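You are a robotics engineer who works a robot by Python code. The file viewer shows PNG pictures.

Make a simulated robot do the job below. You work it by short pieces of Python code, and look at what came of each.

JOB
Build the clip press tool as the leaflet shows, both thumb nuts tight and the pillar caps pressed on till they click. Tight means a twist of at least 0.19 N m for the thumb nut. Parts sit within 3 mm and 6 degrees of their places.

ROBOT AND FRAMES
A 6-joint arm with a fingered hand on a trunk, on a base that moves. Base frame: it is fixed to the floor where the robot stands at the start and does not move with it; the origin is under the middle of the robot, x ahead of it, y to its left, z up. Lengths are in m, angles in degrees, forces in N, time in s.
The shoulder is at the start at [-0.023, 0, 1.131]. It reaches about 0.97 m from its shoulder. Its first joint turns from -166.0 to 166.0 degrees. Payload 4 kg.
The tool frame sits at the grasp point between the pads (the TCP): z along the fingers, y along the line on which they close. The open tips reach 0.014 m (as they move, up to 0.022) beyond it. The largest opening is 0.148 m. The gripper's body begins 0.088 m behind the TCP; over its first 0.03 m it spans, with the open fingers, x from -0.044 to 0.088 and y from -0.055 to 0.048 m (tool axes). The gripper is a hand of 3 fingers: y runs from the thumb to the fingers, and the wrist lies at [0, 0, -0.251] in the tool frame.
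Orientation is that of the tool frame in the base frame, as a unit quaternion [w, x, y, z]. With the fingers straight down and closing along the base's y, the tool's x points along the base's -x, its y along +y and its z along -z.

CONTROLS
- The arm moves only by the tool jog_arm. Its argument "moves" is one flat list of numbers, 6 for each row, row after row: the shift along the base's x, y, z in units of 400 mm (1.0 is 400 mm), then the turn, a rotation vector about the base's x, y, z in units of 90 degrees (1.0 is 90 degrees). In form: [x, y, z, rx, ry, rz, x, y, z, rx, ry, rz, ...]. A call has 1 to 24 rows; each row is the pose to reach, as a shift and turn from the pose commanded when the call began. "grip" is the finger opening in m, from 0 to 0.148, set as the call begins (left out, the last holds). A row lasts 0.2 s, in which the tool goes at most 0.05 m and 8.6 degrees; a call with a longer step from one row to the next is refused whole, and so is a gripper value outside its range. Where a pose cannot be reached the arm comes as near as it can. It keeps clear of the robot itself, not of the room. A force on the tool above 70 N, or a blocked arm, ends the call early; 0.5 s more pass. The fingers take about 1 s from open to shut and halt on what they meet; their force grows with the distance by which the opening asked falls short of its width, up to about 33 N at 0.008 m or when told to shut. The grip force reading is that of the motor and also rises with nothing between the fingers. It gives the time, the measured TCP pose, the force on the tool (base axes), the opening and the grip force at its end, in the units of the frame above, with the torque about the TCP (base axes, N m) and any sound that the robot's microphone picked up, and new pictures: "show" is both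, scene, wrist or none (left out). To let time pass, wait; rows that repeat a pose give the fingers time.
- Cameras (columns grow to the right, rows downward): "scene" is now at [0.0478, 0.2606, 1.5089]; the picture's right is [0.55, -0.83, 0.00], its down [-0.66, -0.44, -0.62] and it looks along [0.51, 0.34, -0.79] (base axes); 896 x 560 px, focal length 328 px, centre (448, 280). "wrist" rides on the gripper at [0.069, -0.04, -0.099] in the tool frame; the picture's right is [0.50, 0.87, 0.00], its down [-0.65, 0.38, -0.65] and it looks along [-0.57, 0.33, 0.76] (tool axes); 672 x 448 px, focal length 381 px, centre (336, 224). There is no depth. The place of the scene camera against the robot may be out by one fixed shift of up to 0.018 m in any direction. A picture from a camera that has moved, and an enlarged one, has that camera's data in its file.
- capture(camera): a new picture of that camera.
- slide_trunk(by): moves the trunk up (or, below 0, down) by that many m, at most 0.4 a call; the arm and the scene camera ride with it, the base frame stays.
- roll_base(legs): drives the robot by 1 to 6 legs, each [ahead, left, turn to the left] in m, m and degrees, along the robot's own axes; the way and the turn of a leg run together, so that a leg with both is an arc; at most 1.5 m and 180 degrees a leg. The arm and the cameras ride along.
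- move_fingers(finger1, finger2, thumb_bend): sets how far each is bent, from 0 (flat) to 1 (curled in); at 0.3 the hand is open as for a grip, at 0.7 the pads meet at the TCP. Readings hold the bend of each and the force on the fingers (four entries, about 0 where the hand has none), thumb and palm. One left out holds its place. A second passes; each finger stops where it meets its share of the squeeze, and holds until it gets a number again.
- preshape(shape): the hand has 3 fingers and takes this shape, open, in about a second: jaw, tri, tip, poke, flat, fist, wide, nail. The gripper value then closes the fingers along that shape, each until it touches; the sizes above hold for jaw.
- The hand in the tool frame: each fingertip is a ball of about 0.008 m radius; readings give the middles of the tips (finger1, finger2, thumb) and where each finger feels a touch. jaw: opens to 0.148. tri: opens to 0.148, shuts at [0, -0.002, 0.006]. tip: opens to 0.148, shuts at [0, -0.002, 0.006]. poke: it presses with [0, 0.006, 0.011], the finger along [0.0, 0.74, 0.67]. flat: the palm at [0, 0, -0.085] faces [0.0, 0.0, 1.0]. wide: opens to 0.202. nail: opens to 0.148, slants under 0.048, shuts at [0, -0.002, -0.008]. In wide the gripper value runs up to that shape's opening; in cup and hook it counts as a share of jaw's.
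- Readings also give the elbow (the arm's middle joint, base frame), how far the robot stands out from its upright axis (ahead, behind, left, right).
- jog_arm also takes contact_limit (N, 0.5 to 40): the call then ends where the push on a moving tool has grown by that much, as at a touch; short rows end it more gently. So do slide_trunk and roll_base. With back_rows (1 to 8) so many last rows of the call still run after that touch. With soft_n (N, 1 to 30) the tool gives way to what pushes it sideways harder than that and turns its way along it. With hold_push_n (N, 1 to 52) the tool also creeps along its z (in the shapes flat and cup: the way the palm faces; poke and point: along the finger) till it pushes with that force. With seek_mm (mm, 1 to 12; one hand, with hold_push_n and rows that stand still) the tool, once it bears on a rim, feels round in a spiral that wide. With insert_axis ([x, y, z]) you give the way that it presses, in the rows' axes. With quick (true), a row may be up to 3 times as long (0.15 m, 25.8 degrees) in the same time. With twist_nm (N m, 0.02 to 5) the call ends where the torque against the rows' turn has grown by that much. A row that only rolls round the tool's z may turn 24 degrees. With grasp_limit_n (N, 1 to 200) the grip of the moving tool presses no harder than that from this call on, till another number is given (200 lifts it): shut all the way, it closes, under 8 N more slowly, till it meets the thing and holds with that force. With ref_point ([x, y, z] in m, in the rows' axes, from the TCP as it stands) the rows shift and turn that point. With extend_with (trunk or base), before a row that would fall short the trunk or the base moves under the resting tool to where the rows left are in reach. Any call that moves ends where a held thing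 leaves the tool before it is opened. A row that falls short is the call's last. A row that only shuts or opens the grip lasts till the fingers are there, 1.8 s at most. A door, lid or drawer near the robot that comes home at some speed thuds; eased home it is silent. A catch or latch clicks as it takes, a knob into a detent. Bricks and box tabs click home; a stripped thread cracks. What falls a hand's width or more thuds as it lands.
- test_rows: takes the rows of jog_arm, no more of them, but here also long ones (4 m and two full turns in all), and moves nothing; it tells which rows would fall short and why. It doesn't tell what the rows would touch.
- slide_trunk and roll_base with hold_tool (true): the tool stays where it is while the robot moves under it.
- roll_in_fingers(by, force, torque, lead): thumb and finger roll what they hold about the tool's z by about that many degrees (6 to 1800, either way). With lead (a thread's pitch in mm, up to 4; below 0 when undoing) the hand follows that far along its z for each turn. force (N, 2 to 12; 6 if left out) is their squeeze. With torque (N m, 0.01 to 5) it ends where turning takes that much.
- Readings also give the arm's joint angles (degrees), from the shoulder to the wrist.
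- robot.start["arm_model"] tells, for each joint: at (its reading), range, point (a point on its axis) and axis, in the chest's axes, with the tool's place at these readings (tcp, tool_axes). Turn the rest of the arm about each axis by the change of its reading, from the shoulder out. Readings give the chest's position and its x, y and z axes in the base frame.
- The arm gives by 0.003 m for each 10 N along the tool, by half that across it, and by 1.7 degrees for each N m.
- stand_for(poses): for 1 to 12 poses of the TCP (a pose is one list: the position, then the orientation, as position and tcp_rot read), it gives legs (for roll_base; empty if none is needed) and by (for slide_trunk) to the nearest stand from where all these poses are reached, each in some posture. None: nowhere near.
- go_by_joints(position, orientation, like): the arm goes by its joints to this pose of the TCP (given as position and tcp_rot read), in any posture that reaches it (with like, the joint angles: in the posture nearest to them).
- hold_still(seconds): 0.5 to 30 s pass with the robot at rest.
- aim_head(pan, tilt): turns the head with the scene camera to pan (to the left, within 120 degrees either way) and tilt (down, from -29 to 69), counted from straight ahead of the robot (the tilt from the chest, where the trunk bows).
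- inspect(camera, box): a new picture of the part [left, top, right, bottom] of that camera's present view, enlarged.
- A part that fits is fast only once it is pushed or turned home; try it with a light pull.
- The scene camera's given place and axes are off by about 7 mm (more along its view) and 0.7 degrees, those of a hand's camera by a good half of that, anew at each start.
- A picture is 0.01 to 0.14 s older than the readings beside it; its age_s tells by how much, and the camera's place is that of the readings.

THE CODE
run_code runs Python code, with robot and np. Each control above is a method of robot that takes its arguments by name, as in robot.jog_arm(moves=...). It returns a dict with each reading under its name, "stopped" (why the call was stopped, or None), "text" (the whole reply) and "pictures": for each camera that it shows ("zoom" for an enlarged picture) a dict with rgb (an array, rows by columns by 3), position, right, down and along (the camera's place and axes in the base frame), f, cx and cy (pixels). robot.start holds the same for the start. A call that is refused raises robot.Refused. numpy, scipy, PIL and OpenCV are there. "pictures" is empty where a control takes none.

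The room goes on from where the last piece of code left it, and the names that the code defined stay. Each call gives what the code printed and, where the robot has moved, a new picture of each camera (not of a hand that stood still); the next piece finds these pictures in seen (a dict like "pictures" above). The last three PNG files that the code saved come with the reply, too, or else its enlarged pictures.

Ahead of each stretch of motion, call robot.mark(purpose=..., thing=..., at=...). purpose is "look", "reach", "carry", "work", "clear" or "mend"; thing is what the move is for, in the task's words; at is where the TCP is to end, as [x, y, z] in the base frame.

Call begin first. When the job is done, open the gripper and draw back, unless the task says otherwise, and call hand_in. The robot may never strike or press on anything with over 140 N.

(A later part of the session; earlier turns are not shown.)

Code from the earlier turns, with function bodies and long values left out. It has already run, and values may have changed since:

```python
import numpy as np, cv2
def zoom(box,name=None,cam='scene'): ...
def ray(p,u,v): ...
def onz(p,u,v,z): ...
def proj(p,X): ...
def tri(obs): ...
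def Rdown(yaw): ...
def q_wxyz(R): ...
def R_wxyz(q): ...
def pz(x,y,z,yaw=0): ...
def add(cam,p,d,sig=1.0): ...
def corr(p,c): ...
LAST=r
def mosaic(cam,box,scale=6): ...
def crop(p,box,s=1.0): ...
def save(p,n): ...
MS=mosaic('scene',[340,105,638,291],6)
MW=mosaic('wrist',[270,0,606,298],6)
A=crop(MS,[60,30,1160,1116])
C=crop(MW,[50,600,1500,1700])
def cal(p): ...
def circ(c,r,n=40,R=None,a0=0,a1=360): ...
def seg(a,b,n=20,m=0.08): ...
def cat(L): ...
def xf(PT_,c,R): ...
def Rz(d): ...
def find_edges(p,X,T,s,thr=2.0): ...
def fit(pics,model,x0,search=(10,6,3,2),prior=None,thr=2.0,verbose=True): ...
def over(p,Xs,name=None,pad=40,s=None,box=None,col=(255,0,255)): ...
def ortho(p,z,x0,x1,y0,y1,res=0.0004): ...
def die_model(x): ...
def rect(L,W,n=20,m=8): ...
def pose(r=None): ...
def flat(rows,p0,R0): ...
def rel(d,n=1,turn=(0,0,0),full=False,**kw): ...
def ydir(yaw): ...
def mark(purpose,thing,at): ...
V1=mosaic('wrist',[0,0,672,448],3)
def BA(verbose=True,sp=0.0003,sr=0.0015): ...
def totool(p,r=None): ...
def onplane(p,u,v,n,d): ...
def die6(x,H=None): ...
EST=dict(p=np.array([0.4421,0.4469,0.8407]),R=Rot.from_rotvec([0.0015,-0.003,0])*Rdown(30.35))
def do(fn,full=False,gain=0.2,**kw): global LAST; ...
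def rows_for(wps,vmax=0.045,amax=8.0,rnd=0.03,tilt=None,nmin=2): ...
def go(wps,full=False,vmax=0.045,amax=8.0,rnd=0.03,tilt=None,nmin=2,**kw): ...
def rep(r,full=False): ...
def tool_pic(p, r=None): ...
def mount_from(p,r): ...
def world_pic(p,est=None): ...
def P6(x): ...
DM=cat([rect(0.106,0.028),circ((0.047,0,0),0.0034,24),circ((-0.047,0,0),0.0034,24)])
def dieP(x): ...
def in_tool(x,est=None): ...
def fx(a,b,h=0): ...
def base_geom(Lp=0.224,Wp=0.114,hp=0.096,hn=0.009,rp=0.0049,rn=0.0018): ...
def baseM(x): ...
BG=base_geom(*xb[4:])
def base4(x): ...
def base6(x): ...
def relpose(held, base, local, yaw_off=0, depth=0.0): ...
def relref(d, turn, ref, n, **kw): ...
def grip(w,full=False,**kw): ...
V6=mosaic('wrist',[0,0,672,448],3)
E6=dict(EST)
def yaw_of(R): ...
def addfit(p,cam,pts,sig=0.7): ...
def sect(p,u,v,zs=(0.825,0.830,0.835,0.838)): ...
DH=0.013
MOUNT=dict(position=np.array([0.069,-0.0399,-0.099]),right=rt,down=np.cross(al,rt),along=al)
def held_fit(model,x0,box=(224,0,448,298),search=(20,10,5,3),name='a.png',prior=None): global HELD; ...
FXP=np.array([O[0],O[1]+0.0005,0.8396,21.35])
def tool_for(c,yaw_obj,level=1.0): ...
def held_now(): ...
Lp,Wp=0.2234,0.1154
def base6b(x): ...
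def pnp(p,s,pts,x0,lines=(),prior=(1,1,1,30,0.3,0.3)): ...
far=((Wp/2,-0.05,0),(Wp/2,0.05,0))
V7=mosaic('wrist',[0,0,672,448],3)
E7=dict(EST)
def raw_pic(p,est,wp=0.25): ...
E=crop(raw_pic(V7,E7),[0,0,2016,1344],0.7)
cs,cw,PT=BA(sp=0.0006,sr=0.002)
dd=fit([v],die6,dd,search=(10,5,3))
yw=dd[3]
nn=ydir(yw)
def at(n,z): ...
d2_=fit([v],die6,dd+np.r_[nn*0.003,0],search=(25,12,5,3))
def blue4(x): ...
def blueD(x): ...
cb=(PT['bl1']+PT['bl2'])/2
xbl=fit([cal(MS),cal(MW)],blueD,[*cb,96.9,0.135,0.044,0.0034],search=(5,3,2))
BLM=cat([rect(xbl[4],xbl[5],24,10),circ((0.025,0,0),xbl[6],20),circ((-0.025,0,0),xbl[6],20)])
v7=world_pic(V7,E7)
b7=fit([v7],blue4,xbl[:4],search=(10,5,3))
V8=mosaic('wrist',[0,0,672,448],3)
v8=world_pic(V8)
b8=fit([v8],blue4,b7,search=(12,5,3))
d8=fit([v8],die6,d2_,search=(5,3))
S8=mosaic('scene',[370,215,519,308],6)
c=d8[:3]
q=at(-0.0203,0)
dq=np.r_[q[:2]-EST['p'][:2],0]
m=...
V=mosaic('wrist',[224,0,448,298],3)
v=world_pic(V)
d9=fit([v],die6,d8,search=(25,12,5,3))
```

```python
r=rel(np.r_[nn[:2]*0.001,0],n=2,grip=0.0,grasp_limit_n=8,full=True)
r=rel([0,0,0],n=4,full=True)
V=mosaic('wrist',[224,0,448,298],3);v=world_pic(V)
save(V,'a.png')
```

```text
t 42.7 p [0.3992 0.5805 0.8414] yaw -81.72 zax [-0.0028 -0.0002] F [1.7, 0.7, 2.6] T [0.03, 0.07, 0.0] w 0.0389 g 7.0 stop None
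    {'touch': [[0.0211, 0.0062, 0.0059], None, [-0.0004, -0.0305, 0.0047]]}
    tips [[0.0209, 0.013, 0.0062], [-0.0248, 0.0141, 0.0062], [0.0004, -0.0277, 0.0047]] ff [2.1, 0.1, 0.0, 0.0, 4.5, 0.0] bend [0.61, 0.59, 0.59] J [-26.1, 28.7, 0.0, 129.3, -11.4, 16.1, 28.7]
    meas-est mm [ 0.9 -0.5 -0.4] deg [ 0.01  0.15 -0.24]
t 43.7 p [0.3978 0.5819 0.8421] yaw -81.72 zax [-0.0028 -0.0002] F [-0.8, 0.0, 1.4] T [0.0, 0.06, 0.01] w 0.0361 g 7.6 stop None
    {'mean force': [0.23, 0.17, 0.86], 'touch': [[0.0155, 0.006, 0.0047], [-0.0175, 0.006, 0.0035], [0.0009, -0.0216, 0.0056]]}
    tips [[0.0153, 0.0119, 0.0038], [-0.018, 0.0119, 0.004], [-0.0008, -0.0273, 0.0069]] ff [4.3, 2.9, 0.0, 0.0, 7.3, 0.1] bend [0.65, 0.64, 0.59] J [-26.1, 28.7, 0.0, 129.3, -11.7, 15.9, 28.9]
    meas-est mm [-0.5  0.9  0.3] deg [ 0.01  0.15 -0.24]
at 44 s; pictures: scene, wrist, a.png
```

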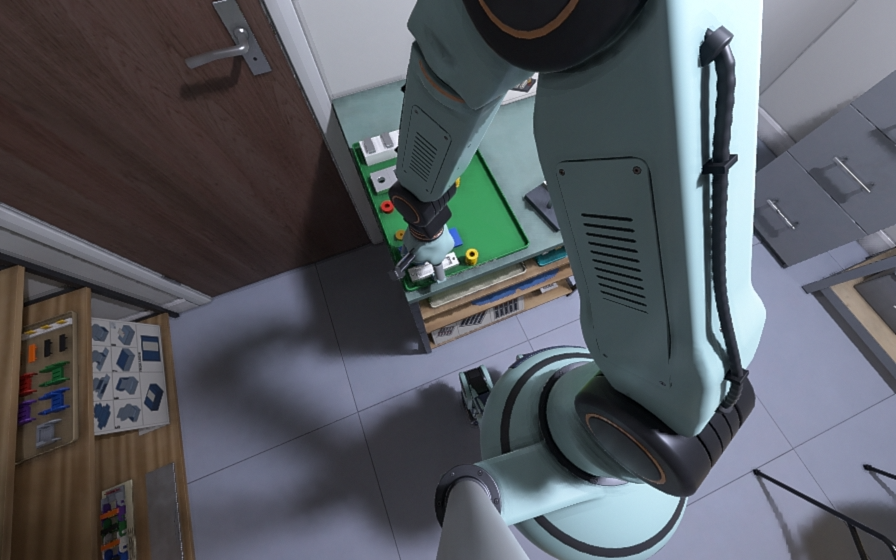

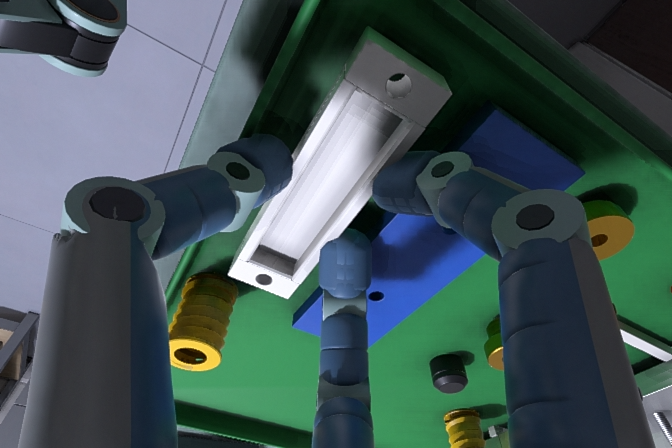

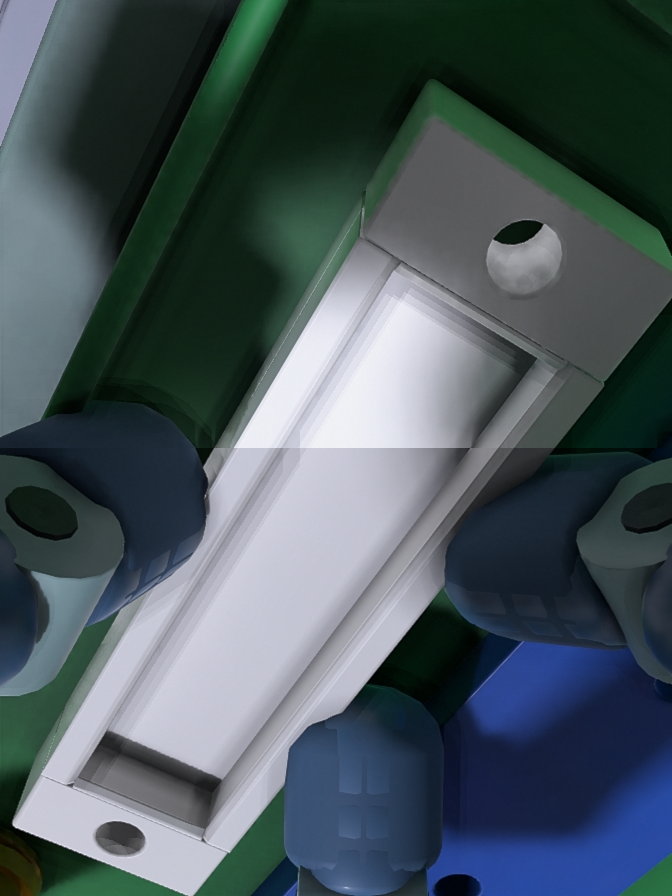

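```python
x=pnp(v,1,[((-0.047,0,0),(524,259)),((0.047,0,0),(120,838)),((0.053,-0.014,0),(12,825)),((-0.053,-0.014,0),(440,113)),((-0.04,0.014,0),(604,382)),((0.04,0.014,0),(229,852))],d8,prior=(1,1,1,30,3,3));print(x)
dd=fit([v],dieP,x,search=(6,3,2));HELD=in_tool(dd);print(dd,HELD[0])
tp,ty,tt=tool_for(fx(0,-0.05,0.009+0.006+DH),FXP[3]-180,0.7);print(tp,ty,tt.as_rotvec(degrees=True))
mark('carry','third die block',[tp[0],tp[1],0.853])
p=EST['p'].copy()
go([([p[0],p[1],0.88],-82),([p[0]+0.02,p[1]-0.1,0.98],-100),([tp[0],tp[1],0.985],ty),(tp,ty)],rnd=0.025,vmax=0.045,tilt=tt,full=True)
V=mosaic('wrist',[0,0,672,448],3);v=world_pic(V)
dd=fit([v],dieP,held_now(),search=(20,10,5,3));print(dd)
over(v,[base4(FXP)[0],dieP(dd)[0]],'a.png',box=[0,0,2016,1344],s=0.7);
```

```text
pnp res [ 3.6 -4.2  0.4  1.6 -1.3  0.5  0.5 -1.2 -6.2  6.2  3.5 -2.5]
[  0.3914   0.5778   0.8385 -82.2384  -1.8392  -4.3913]
  fit med 0.42 px, inl 87/104
[  0.3906   0.5783   0.8405 -81.5531   0.2556  -3.1962] [-0.0017 -0.008   0.0013]
[0.5234 0.1466 0.8686] -158.62301931403417 [ 2.1685  0.6922 -0.0041]
t 47.3 p [0.5237 0.1449 0.8678] yaw -158.80 zax [-0.0125  0.0343] F [-0.9, 0.3, -1.1] T [-0.01, -0.02, 0.03] w 0.035 g 7.8 stop None
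    {'touch': [[0.0141, 0.0059, 0.0047], [-0.0171, 0.0061, 0.004], [-0.0003, -0.0217, 0.0054]]}
    tips [[0.0146, 0.0117, 0.0036], [-0.0176, 0.0116, 0.0043], [0.0003, -0.0276, 0.0057]] ff [4.5, 2.8, 0.0, 0.0, 7.3, 0.0] bend [0.66, 0.64, 0.59] J [31.1, 39.7, 0.0, 95.3, 7.8, 40.7, 31.9]
    meas-est mm [ 0.3 -1.7 -0.8] deg [-0.21  0.03 -0.17]
  fit med 0.21 px, inl 80/104
[   0.5186    0.1535    0.867  -158.9594   -1.8689   -1.7405]
at 47 s; pictures: scene, wrist, a.png
```

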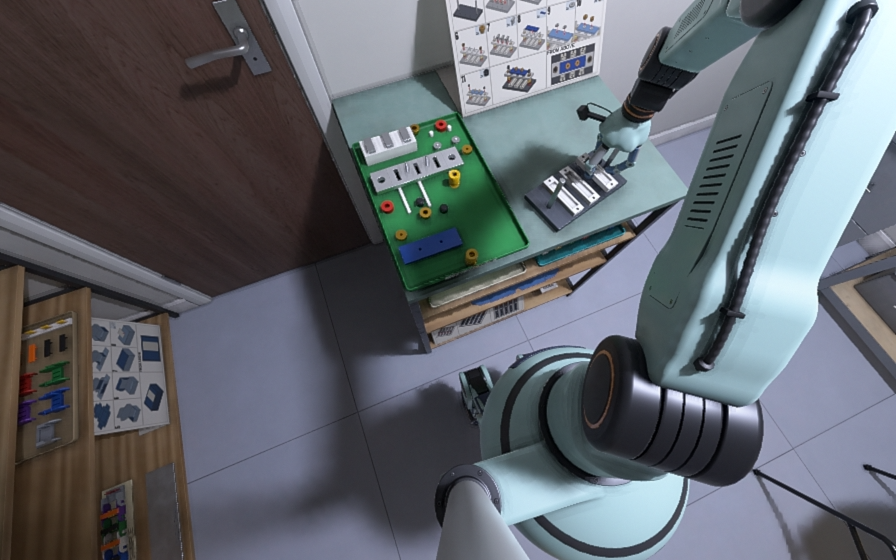

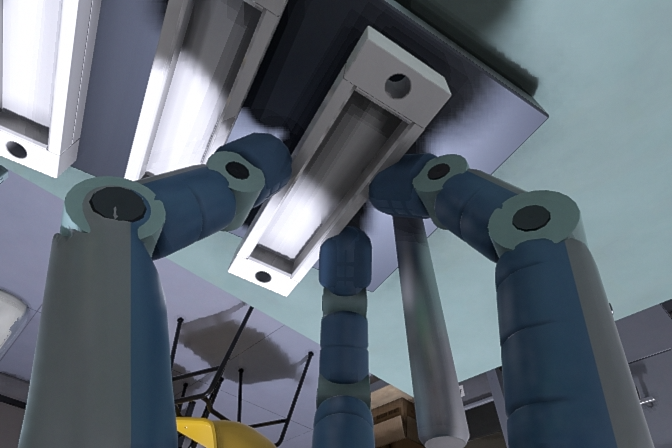

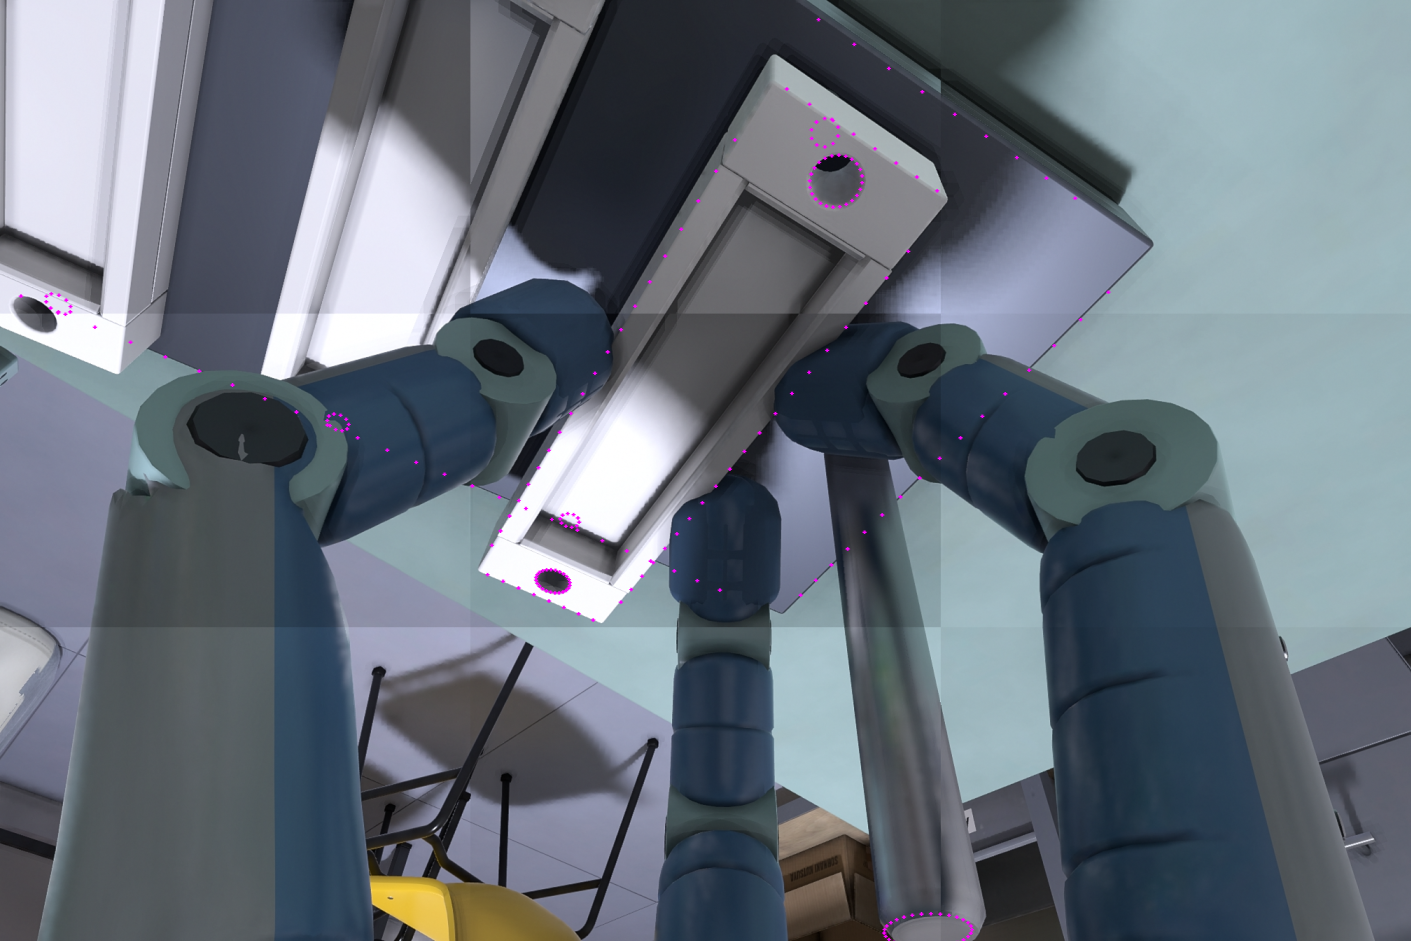

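```python
near=((-Wp/2,-0.05,0),(-Wp/2,0.05,0));rightE=((0.03,-Lp/2,0),(-0.03,-Lp/2,0))
x=pnp(v,0.7,[((Wp/2,-Lp/2,0),(1153,244)),((-Wp/2,-Lp/2,0),(782,613)),((-0.047,0.05,DH),(35,314)),((-0.053,0.036,DH),(122,373))],FXP,lines=[(*near,(200,372)),(*near,(500,496)),(*far,(940,95)),(*rightE,(1030,368))]);print(x)
BG3=cat([BG,xf(DM,(0,0.05,DH),Rz(0)),xf(DM,(0,0,DH),Rz(0))])
def base6c(x): return xf(BG3,*P6(x))
f6=fit([v],base6c,x,search=(6,4,3,2),prior=[1,1,1,10,0.3,0.3]);print(f6)
for b in(x,f6): print(relpose(dd,b,[0,-0.05,0],0,DH))
over(v,[base6c(f6)[0],dieP(dd)[0]],'a.png',box=[0,0,2016,1344],s=0.7);
```

```text
pnp res [ 1.4  0.1 -1.5  0.1  1.7 -0.7 -1.3  1.1 -0.   0.6 -0.1 -1.3]
[ 0.5013  0.2009  0.8405 21.4292  0.3188  0.1325]
  fit med 0.52 px, inl 103/420
[ 0.5013  0.2006  0.8408 21.0922  0.7509  0.0825]
(array([0.519, 0.153, 0.854]), array([ 0.0006,  0.0013, -0.0138]), np.float64(0.38861446073366324))
(array([0.519, 0.153, 0.854]), array([ 0.0002,  0.0009, -0.0138]), np.float64(0.05154317197235514))
at 47 s; pictures: a.png
```

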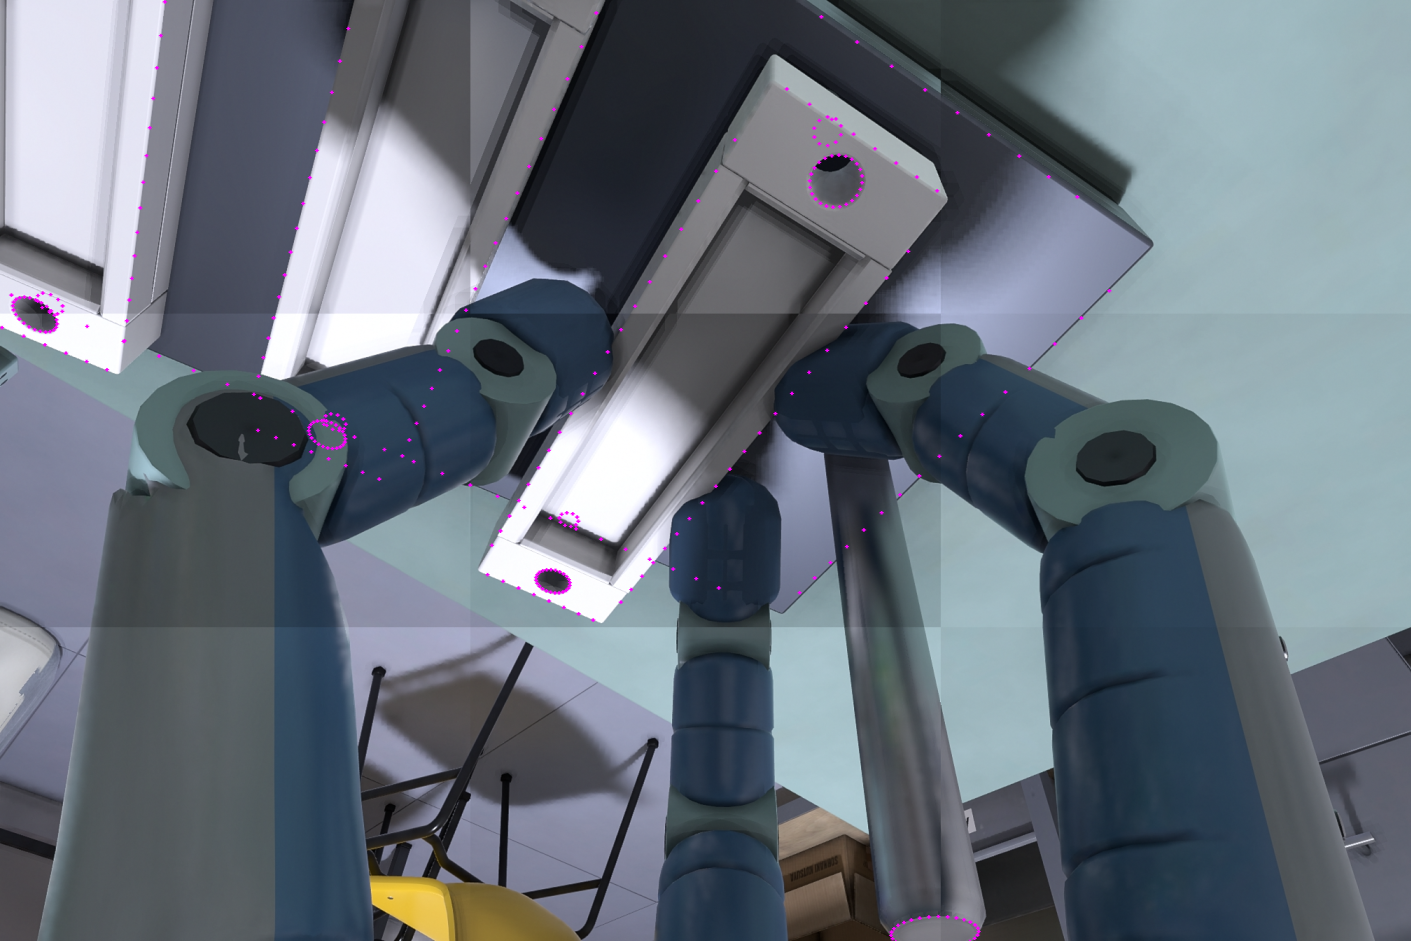

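```python
pt,dv,dy=relpose(dd,(x+f6)/2,[0,-0.05,0],0,DH)
r=relref([dv[0],dv[1],dv[2]+0.0108],[-0.2,0.5,dy],pt-EST['p'],2)
r=rel([0,0,-0.0125],n=5,contact_limit=4,full=True)
V=mosaic('wrist',[0,0,672,448],2);v=world_pic(V)
d5=fit([v],dieP,held_now(),search=(10,6,4,2));print(d5)
over(v,[dieP(d5)[0]],'a.png',box=[0,0,1344,896],s=1);
```

```text
t 48.1 p [0.5242 0.1474 0.866 ] yaw -158.22 zax [-0.0193  0.037 ] F [-0.3, -0.2, -0.2] T [0.07, -0.02, 0.02] w 0.035 g 7.8 stop None
    {'touch': [[0.0145, 0.0053, 0.005], [-0.0167, 0.0068, 0.0038], [0.0004, -0.0222, 0.0055]]}
    meas-est mm [ 0.2 -0.1  0.6] deg [ 0.2  -0.1   0.24]
t 49.9 p [0.5242 0.1477 0.8552] yaw -158.22 zax [-0.0193  0.037 ] F [1.5, -1.1, 1.0] T [0.07, 0.01, -0.03] w 0.0351 g 8.7 stop stopped in row 5: the force on the tool changed by as much as was asked; the commanded pose now lies on the row's line, as far along as the tool got
    {'touch': [[0.0136, 0.0063, 0.0046], [-0.0159, 0.0062, 0.0044], [-0.0001, -0.0226, 0.0058]]}
    tips [[0.0142, 0.0114, 0.0035], [-0.0164, 0.012, 0.004], [-0.0004, -0.0273, 0.0062]] ff [6.1, 3.2, 0.0, 0.0, 8.1, 0.0] bend [0.65, 0.64, 0.59] J [30.8, 41.4, 0.0, 94.7, 7.6, 40.0, 31.7]
  fit med 0.20 px, inl 84/104
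[   0.5196    0.1542    0.8542 -158.6535   -1.2438   -0.0787]
at 50 s; pictures: scene, wrist, a.png
```

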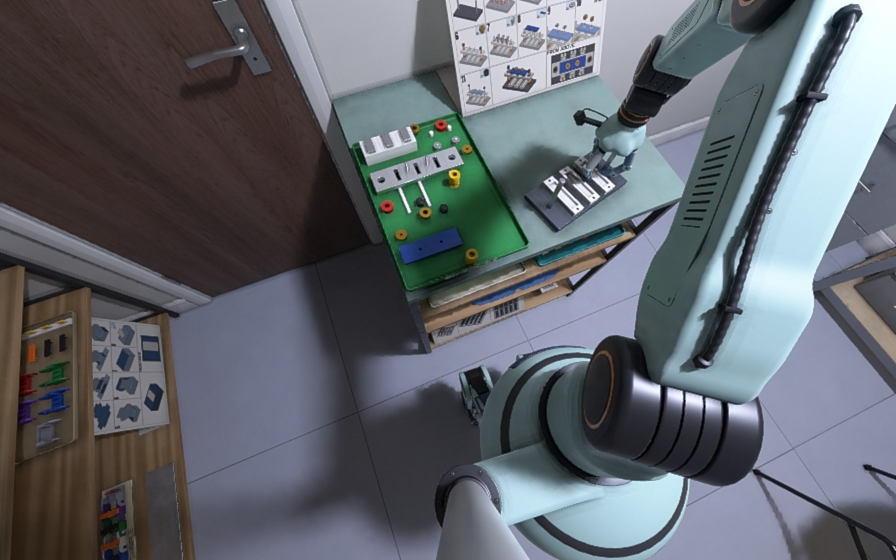

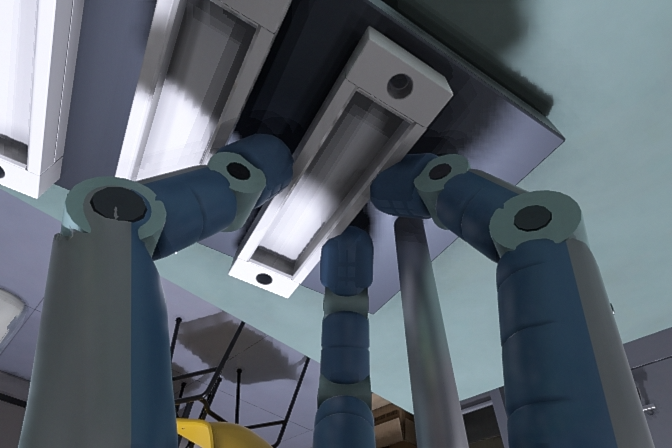

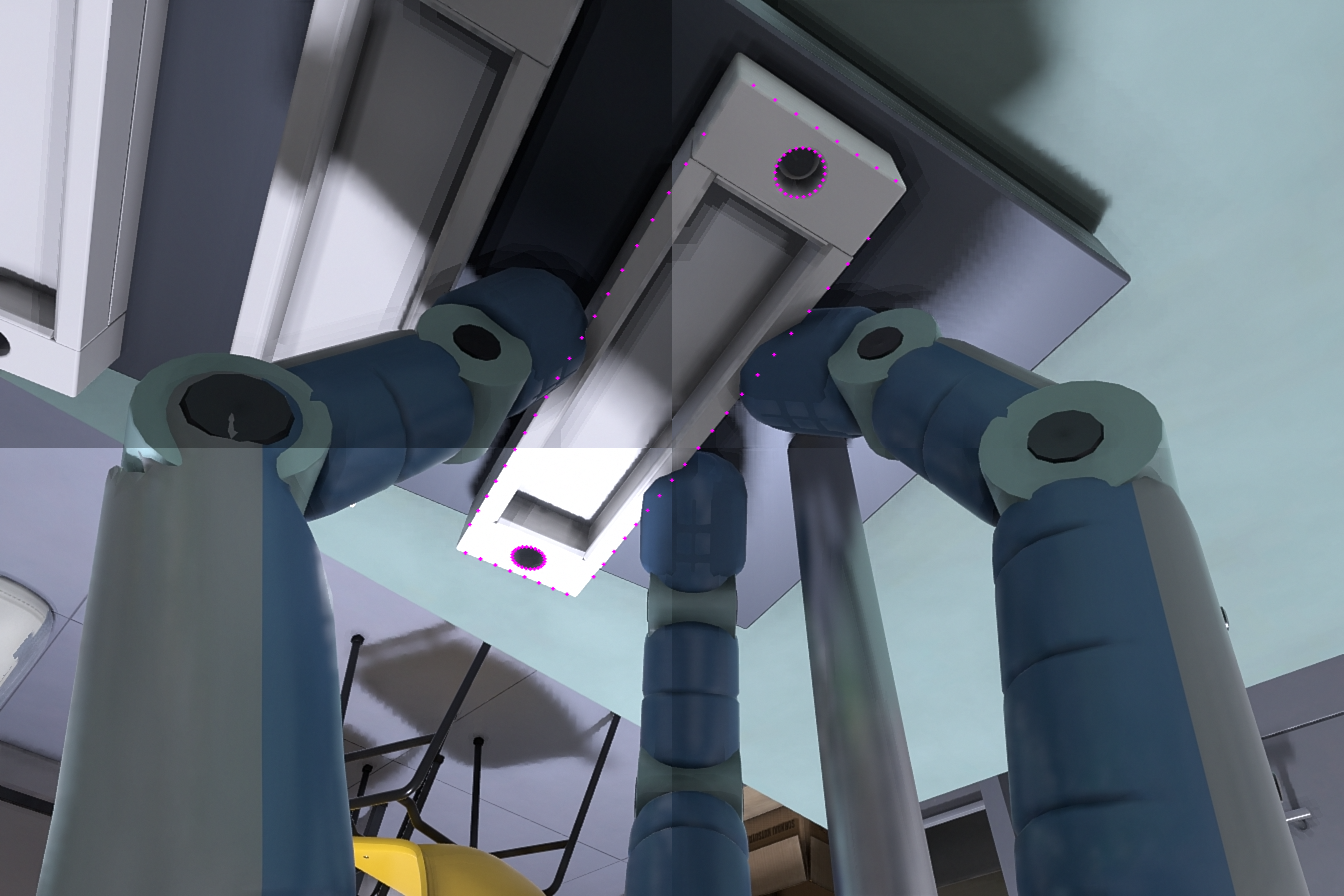

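```python
ms,mw=cal(MS),cal(MW);v1=cal(V1);v6=cal(raw_pic(V6,E6));v7=cal(raw_pic(V7,E7))
def ring(x): return cat([circ(x[:3],x[3],48),circ(x[:3],x[4],32)])
RP={}
init=dict(red1=(0.014,0.0065),red2=(0.014,0.0065),spr1=(0.0128,0.0068),spr2=(0.0128,0.0068),bush1=(0.013,0.0063),bush2=(0.013,0.0063),nut1=(0.0125,0.0033),nut2=(0.0125,0.0033),cap1=(0.0098,0.0068),cap2=(0.0098,0.0068),washerA=(0.0098,0.0034),washerB=(0.0098,0.0034))
ims=[]
for k,(ro,ri) in init.items():
    c=PT[k]-([0,0,0.003] if k.startswith('washer') else [0,0,0])
    if k.startswith('cap'):
        x=fit([ms,mw],lambda x:circ(x[:3],x[3],40),[*c,ri],search=(4,3,2),verbose=False,thr=0.7);x=np.r_[x[:3],ro,x[3]]
    elif k.startswith('washer'):
        x=fit([ms,mw],lambda x:circ(x[:3],x[3],40),[*c,ro],search=(6,4,2),verbose=False);x=np.r_[x,ri]
    else: x=fit([ms,mw],ring,[*c,ro,ri],search=(5,3,2),verbose=False)
    RP[k]=x;print(k,x)
    row=[]
    for p in(ms,mw):
        u,w=proj(p,x[:3]);h=0.024*p['f']/((x[:3]-p['position'])@p['along'])
        try: im=over(p,[ring(x)[0]],box=[u-h,w-h,u+h,w+h],s=240/(2*h))[1]
        except Exception: im=np.zeros((10,10,3),np.uint8)
        row.append(cv2.resize(im,(240,240)))
    ims.append(np.vstack(row))
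save(np.vstack([np.hstack(ims[:6]),np.hstack(ims[6:])]),'a.png')
```

```text
red1 [0.5641 0.6439 0.8411 0.014  0.0063]
red2 [0.7698 0.4638 0.8417 0.014  0.0063]
spr1 [0.3878 0.4934 0.8622 0.0125 0.0066]
spr2 [0.594  0.4759 0.863  0.0125 0.0066]
bush1 [0.5223 0.5629 0.8458 0.0129 0.0062]
bush2 [0.7699 0.533  0.8468 0.013  0.0062]
nut1 [0.4829 0.6281 0.8408 0.0121 0.0033]
nut2 [0.6771 0.4205 0.8416 0.0122 0.0033]
cap1 [0.5592 0.5683 0.8433 0.0098 0.007 ]
cap2 [0.5279 0.5182 0.8432 0.0098 0.007 ]
washerA [0.7093 0.4884 0.8384 0.01   0.0034]
washerB [0.7157 0.4389 0.8386 0.0099 0.0034]
at 50 s; pictures: a.png
```

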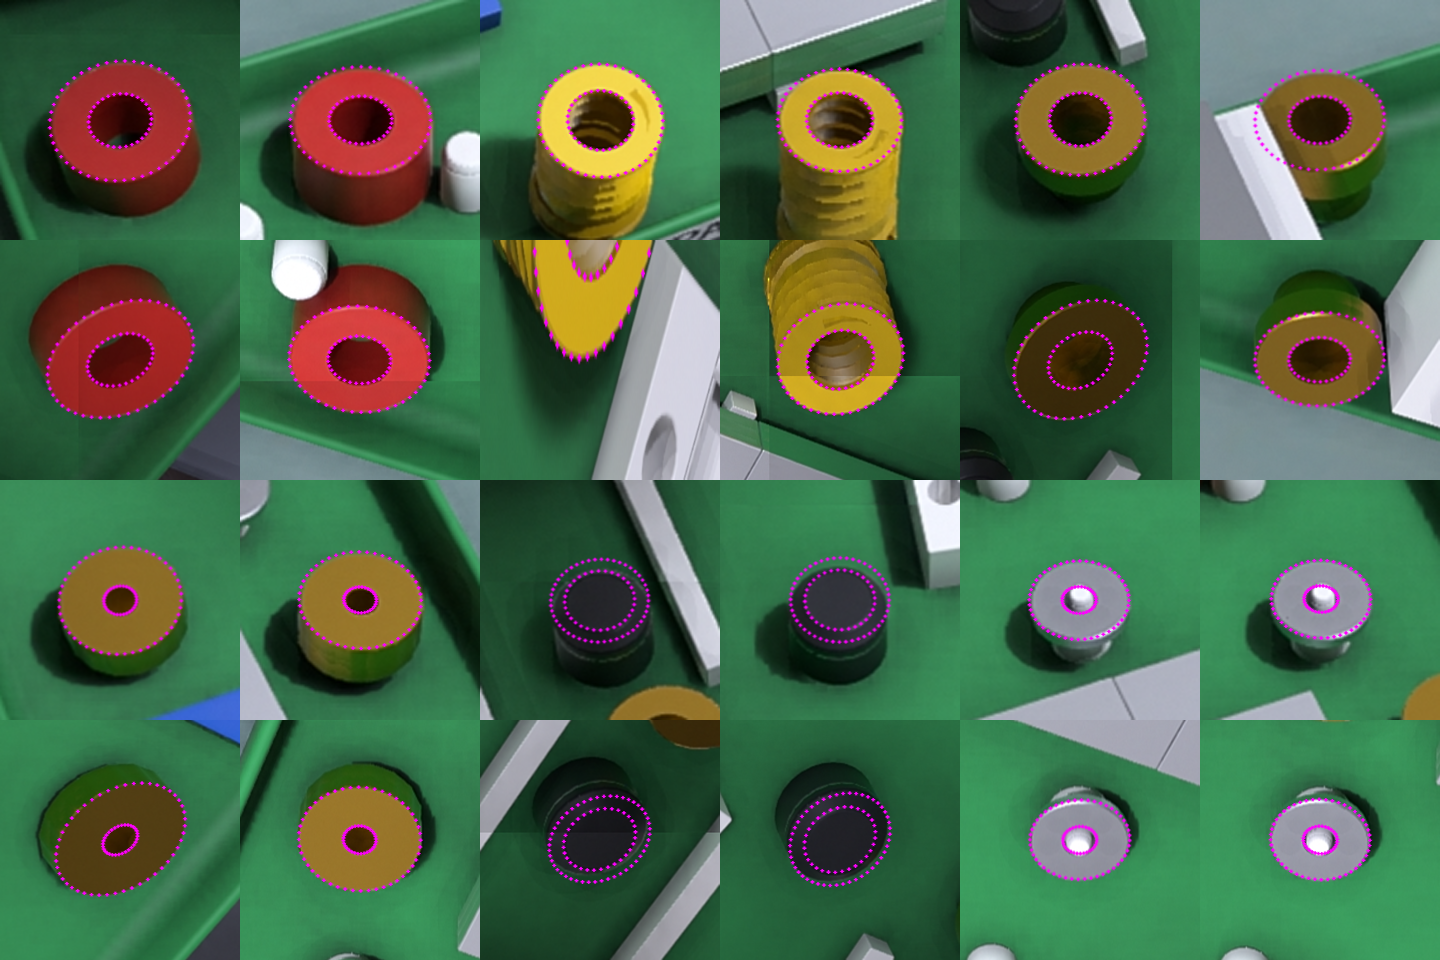

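```python
a_,c_=cal(dict(A,cam='scene')),cal(dict(C,cam='wrist'))
def T2(a,c): 
    X,e=tri([(a_,*a),(c_,*c)]);return X
bxFR=T2((357,99),(527,877));print('bxFR',bxFR,PT['bxNR'],PT['bxNL'])
peg1=T2((595,98),(205,664));peg2=T2((486,131),(381,722));print('pegs',peg1,peg2)
rl1=T2((478,570),(1066,186));rl2=T2((357,612),(1250,265));print('rails',rl1,rl2)
def trayM(x): return xf(rect(x[4],x[5],60,40),x[:3],Rz(x[3]))
xt=fit([ms,mw],lambda x:trayM(np.r_[x[:2],0.8375,x[2:]]),[0.575,0.5265,7.0,0.420,0.290],search=(12,6,3));xt=np.r_[xt[:2],0.8375,xt[2:]];print('tray',xt)
q,im1=over(ms,[trayM(xt)[0]],box=[40,20,1160,1120],s=0.9);q,im2=over(mw,[trayM(xt)[0]],box=[40,700,1500,1700],s=0.8)
save(im1,'a.png');save(im2,'b.png')
```

```text
bxFR [0.7631 0.5452 0.8608] [0.7164 0.5398 0.8566] [0.6986 0.6681 0.8584]
pegs [0.7584 0.4441 0.8401] [0.7525 0.4934 0.84  ]
rails [0.5453 0.5471 0.8337] [0.5392 0.5967 0.8332]
  fit med 0.22 px, inl 263/400
tray [0.5762 0.5257 0.8375 7.4324 0.4201 0.2908]
at 50 s; pictures: a.png, b.png
```

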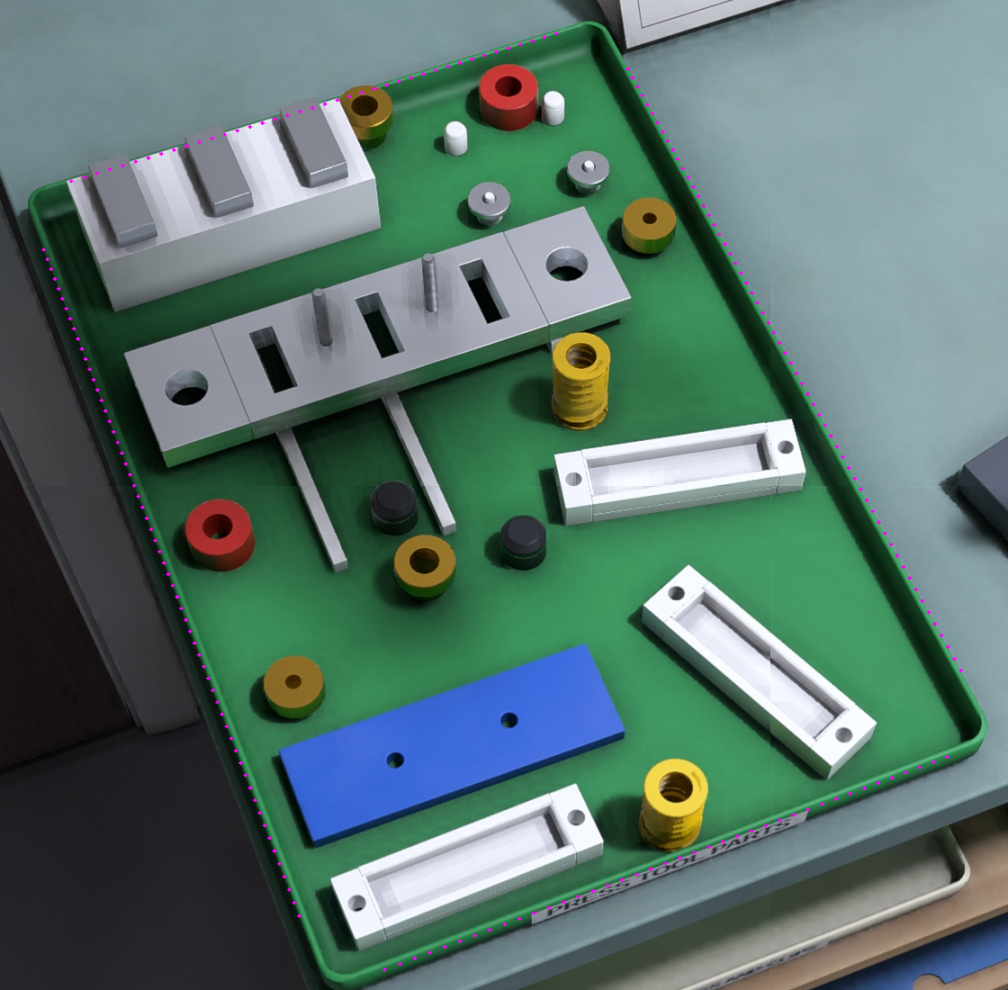

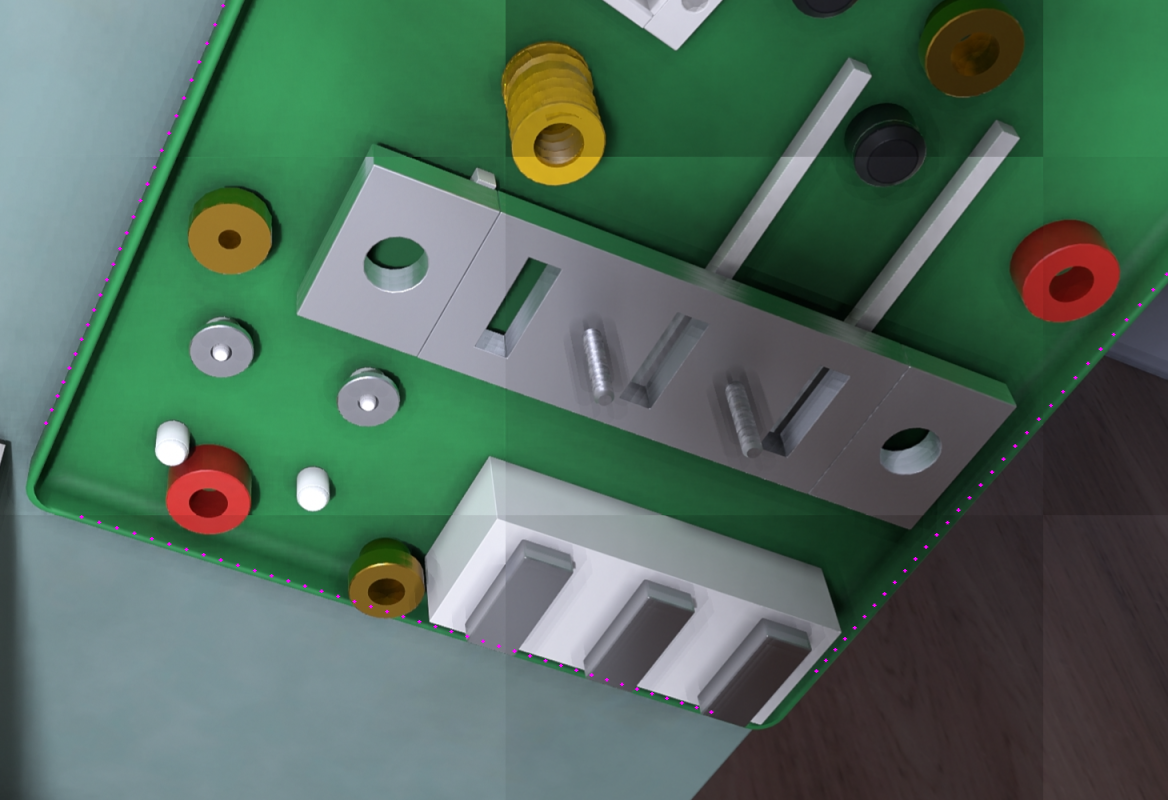

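```python
FLOOR=0.8267;TH=7.43
def nt(n,t,z=0): return Rz(TH).apply([n,t,z])
def tont(p): return Rz(-TH).apply(np.r_[p[:2],0])[:2]
def sd_box(P_,c,h,yaw):
    q=np.abs(Rz(-yaw).apply(P_-c))-h
    return np.linalg.norm(np.maximum(q,0),axis=1)+np.minimum(q.max(1),0)
def sd_cyl(P_,c,r,z0,z1):
    q=np.stack([np.linalg.norm(P_[:,:2]-c[:2],axis=1)-r,np.abs(P_[:,2]-(z0+z1)/2)-(z1-z0)/2],1)
    return np.linalg.norm(np.maximum(q,0),axis=1)+np.minimum(q.max(1),0)
OB={}
def box_ob(k,c,hx,hy,z0,z1,yaw): OB[k]=('b',np.r_[c[:2],(z0+z1)/2],np.array([hx,hy,(z1-z0)/2]),yaw)
def cyl_ob(k,c,r,z0,z1): OB[k]=('c',np.array(c[:3],float),r,z0,z1)
box_ob('rimN',nt(0.4303,0.4467),0.0018,0.146,0.82,0.8385,TH);box_ob('rimF',nt(0.8513,0.4467),0.0018,0.146,0.82,0.8385,TH)
box_ob('rimL',nt(0.6408,0.5905),0.212,0.0018,0.82,0.8385,TH);box_ob('rimR',nt(0.6408,0.3029),0.212,0.0018,0.82,0.8385,TH)
print(tont(PT['bxNR']),tont(PT['bxNL']),tont(bxFR),tont(rl1),tont(rl2))
box_ob('block',nt(0.805,0.507),0.025,0.065,0.82,0.858,TH)
cp=(PT['holeL']+PT['holeR'])/2;box_ob('plate',cp,0.0275,0.11,0.83,0.846,7.5)
for k in('studL','studR'): cyl_ob(k,PT[k],0.003,0.84,0.878)
box_ob('blue',xbl[:3],0.068,0.022,0.82,0.834,xbl[3])
for k,p in(('rail1',rl1),('rail2',rl2)): box_ob(k,p+nt(0.06,0),0.063,0.003,0.82,0.8335,TH)
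cyl_ob('peg1',peg1,0.005,0.82,0.841);cyl_ob('peg2',peg2,0.005,0.82,0.841)
for k,x in RP.items(): cyl_ob(k,x[:3],x[3],0.82,x[2])
for s,k in((1,'pilL'),(-1,'pilR')): cyl_ob(k,fx(0,0.09*s),0.006,0.83,0.936)
for i in(-1,0,1): box_ob('die%d'%i,fx(0,0.05*i),0.053,0.014,0.83,0.853,FXP[3])
def finger_pts(rt):
    ch=[(rt,0.006,0.0075),(0.66*rt+0.024,-0.020,0.009),(0.55*rt+0.039,-0.05,0.011),(0.04,-0.09,0.012)]
    S=np.concatenate([np.linspace(ch[i],ch[i+1],7) for i in range(3)])
    out=[]
    for a in np.radians([30,150,270]): out.append(np.stack([S[:,0]*np.cos(a),S[:,0]*np.sin(a),S[:,1],S[:,2]],1))
    return np.concatenate(out)
def clearance(p,yaw,rt,skip=()):
    F=finger_pts(rt);W=Rdown(yaw).apply(F[:,:3])+p;best=(9,None)
    for k,o in OB.items():
        if k in skip: continue
        d=(sd_box(W,*o[1:]) if o[0]=='b' else sd_cyl(W,*o[1:]))-F[:,3]
        if d.min()<best[0]: best=(d.min(),k)
    return best
def scan(p,rt,skip=(),lo=-180,hi=-60):
    res=[(y,)+clearance(np.array(p),y,rt,skip) for y in range(lo,hi,10)]
    print(' '.join('%d:%.1f%s'%(y,d*1000,k[:5]) for y,d,k in res))
for k,zg in dict(red1=0.842,red2=0.842,spr1=0.856,spr2=0.856).items():
    x=RP[k];print(k);scan([x[0],x[1],zg],x[3]+0.012,[k])
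for s in(1,-1): print('pillar',s);scan(fx(0,0.09*s,0.0155),0.026,['pilL','pilR'])
```

```text
[0.7802 0.4426] [0.7791 0.5721] [0.8272 0.442 ] [0.6115 0.472 ] [0.6118 0.522 ]
red1
-180:-8.4rimL -170:-8.2rimL -160:-8.8rimL -150:-8.4rimL -140:-6.3rimL -130:-5.0rimL -120:-1.7rimL -110:0.2rimL -100:-3.5rimL -90:-5.9rimL -80:-7.5rimL -70:-9.2rimL
red2
-180:-3.8rimF -170:-5.7rimF -160:-7.1peg1 -150:-9.2peg1 -140:-7.3rimF -130:-6.7rimF -120:-5.9rimF -110:-4.9rimF -100:-2.2rimF -90:1.3rimF -80:3.3rimF -70:-0.6rimF
spr1
-180:4.3rimN -170:4.0rimN -160:4.0rimN -150:4.1rimN -140:4.4rimN -130:4.0rimN -120:4.0rimN -110:4.1rimN -100:4.5rimN -90:4.8rimN -80:4.9rimN -70:4.7rimN
spr2
-180:7.5plate -170:5.5plate -160:4.1plate -150:3.3plate -140:3.1plate -130:3.7plate -120:4.7plate -110:6.4plate -100:8.8plate -90:11.9plate -80:13.7plate -70:10.3plate
pillar 1
-180:-4.0die1 -170:-0.7die1 -160:2.9die1 -150:0.1die1 -140:-3.1die1 -130:-6.1die1 -120:-7.3die1 -110:-7.3die1 -100:-7.5die1 -90:-7.3die1 -80:-7.3die1 -70:-6.7die1
pillar -1
-180:-7.3die-1 -170:-7.3die-1 -160:-7.5die-1 -150:-7.3die-1 -140:-7.3die-1 -130:-6.7die-1 -120:-4.0die-1 -110:-0.7die-1 -100:2.9die-1 -90:0.1die-1 -80:-3.1die-1 -70:-6.1die-1
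at 50 s; pictures: none, as the robot has not moved
```

```python
def go(wps,full=False,vmax=0.045,amax=8.0,rnd=0.03,tilt=None,nmin=2,wait=0,end=0,**kw):
    rows=rows_for(wps,vmax,amax,rnd,tilt,nmin)
    rows=[(EST['p'].copy(),EST['R'])]*wait+rows+[rows[-1]]*end
    while rows:
        k=len(rows) if len(rows)<=24 else min(22,(len(rows)+1)//2)
        if np.linalg.norm((rows[k-1][1]*EST['R'].inv()).as_rotvec(degrees=True))>175 : k=k//2
        r=do(robot.jog_arm,full,moves=flat(rows[:k],EST['p'],EST['R']),**kw)
        if r['stopped']: break
        rows=rows[k:]
    return r
p=EST['p'].copy()
mark('clear','third die block',[p[0],p[1],0.965])
rel([0,0,0.001],n=2,grip=0.047)
x=RP['red1'];yw=TH-120
mark('reach','first red spacer',[x[0],x[1],0.842])
go([([p[0],p[1],0.975],-157),([x[0]-0.005,x[1]-0.03,0.97],yw),([x[0],x[1],0.872],yw)],rnd=0.03,full=True)
def ring_fit(v,x0,search=(20,10,5,3),free_z=True):
    if free_z: return np.r_[fit([v],lambda y:ring(np.r_[y,x0[3:5]]),x0[:3],search=search),x0[3:5]]
    y=fit([v],lambda y:ring(np.r_[y[:2],x0[2],y[2:]]),np.r_[x0[:2],x0[3:5]],search=search);return np.r_[y[:2],x0[2],y[2:]]
V=mosaic('wrist',[224,0,448,298],3);v=world_pic(V)
xa=ring_fit(v,x);xz=ring_fit(v,x,free_z=False);print(x,xa,xz)
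over(v,[ring(xz)[0]],'a.png',pad=150)
S9=mosaic('scene',[500,135,649,228],6);save(S9,'b.png')
```

```text
t 51.3 p [0.5251 0.1476 0.8558] yaw -158.22 zax [-0.0193  0.037 ] F [-0.2, -0.4, 0.1] T [0.02, -0.01, 0.01] w 0.0429 g 0.1 stop None
    meas-est mm [ 1.1  0.1 -0.4] deg [ 0.16 -0.08  0.19]
t 55.1 p [0.5644 0.6447 0.8713] yaw -112.59 zax [-0.0006 -0.0028] F [0.0, 0.2, -0.3] T [0.0, 0.02, 0.01] w 0.0475 g 0.1 stop None
    tips [[0.0276, 0.0157, 0.007], [-0.0274, 0.0157, 0.005], [0.0005, -0.0295, 0.0065]] ff [0.1, 0.0, 0.1, 0.0, 0.0, 0.1] bend [0.57, 0.58, 0.57] J [-24.7, 40.2, 0.0, 92.6, -4.9, 40.8, 50.8]
    meas-est mm [ 0.3  0.8 -0.7] deg [-0.16  0.03 -0.02]
  fit med 0.86 px, inl 44/80
  fit med 0.21 px, inl 76/80
[0.5641 0.6439 0.8411 0.014  0.0063] [0.5654 0.6423 0.8373 0.014  0.0063] [0.565  0.6447 0.8411 0.0135 0.0064]
at 55 s; pictures: scene, wrist, a.png, b.png
```

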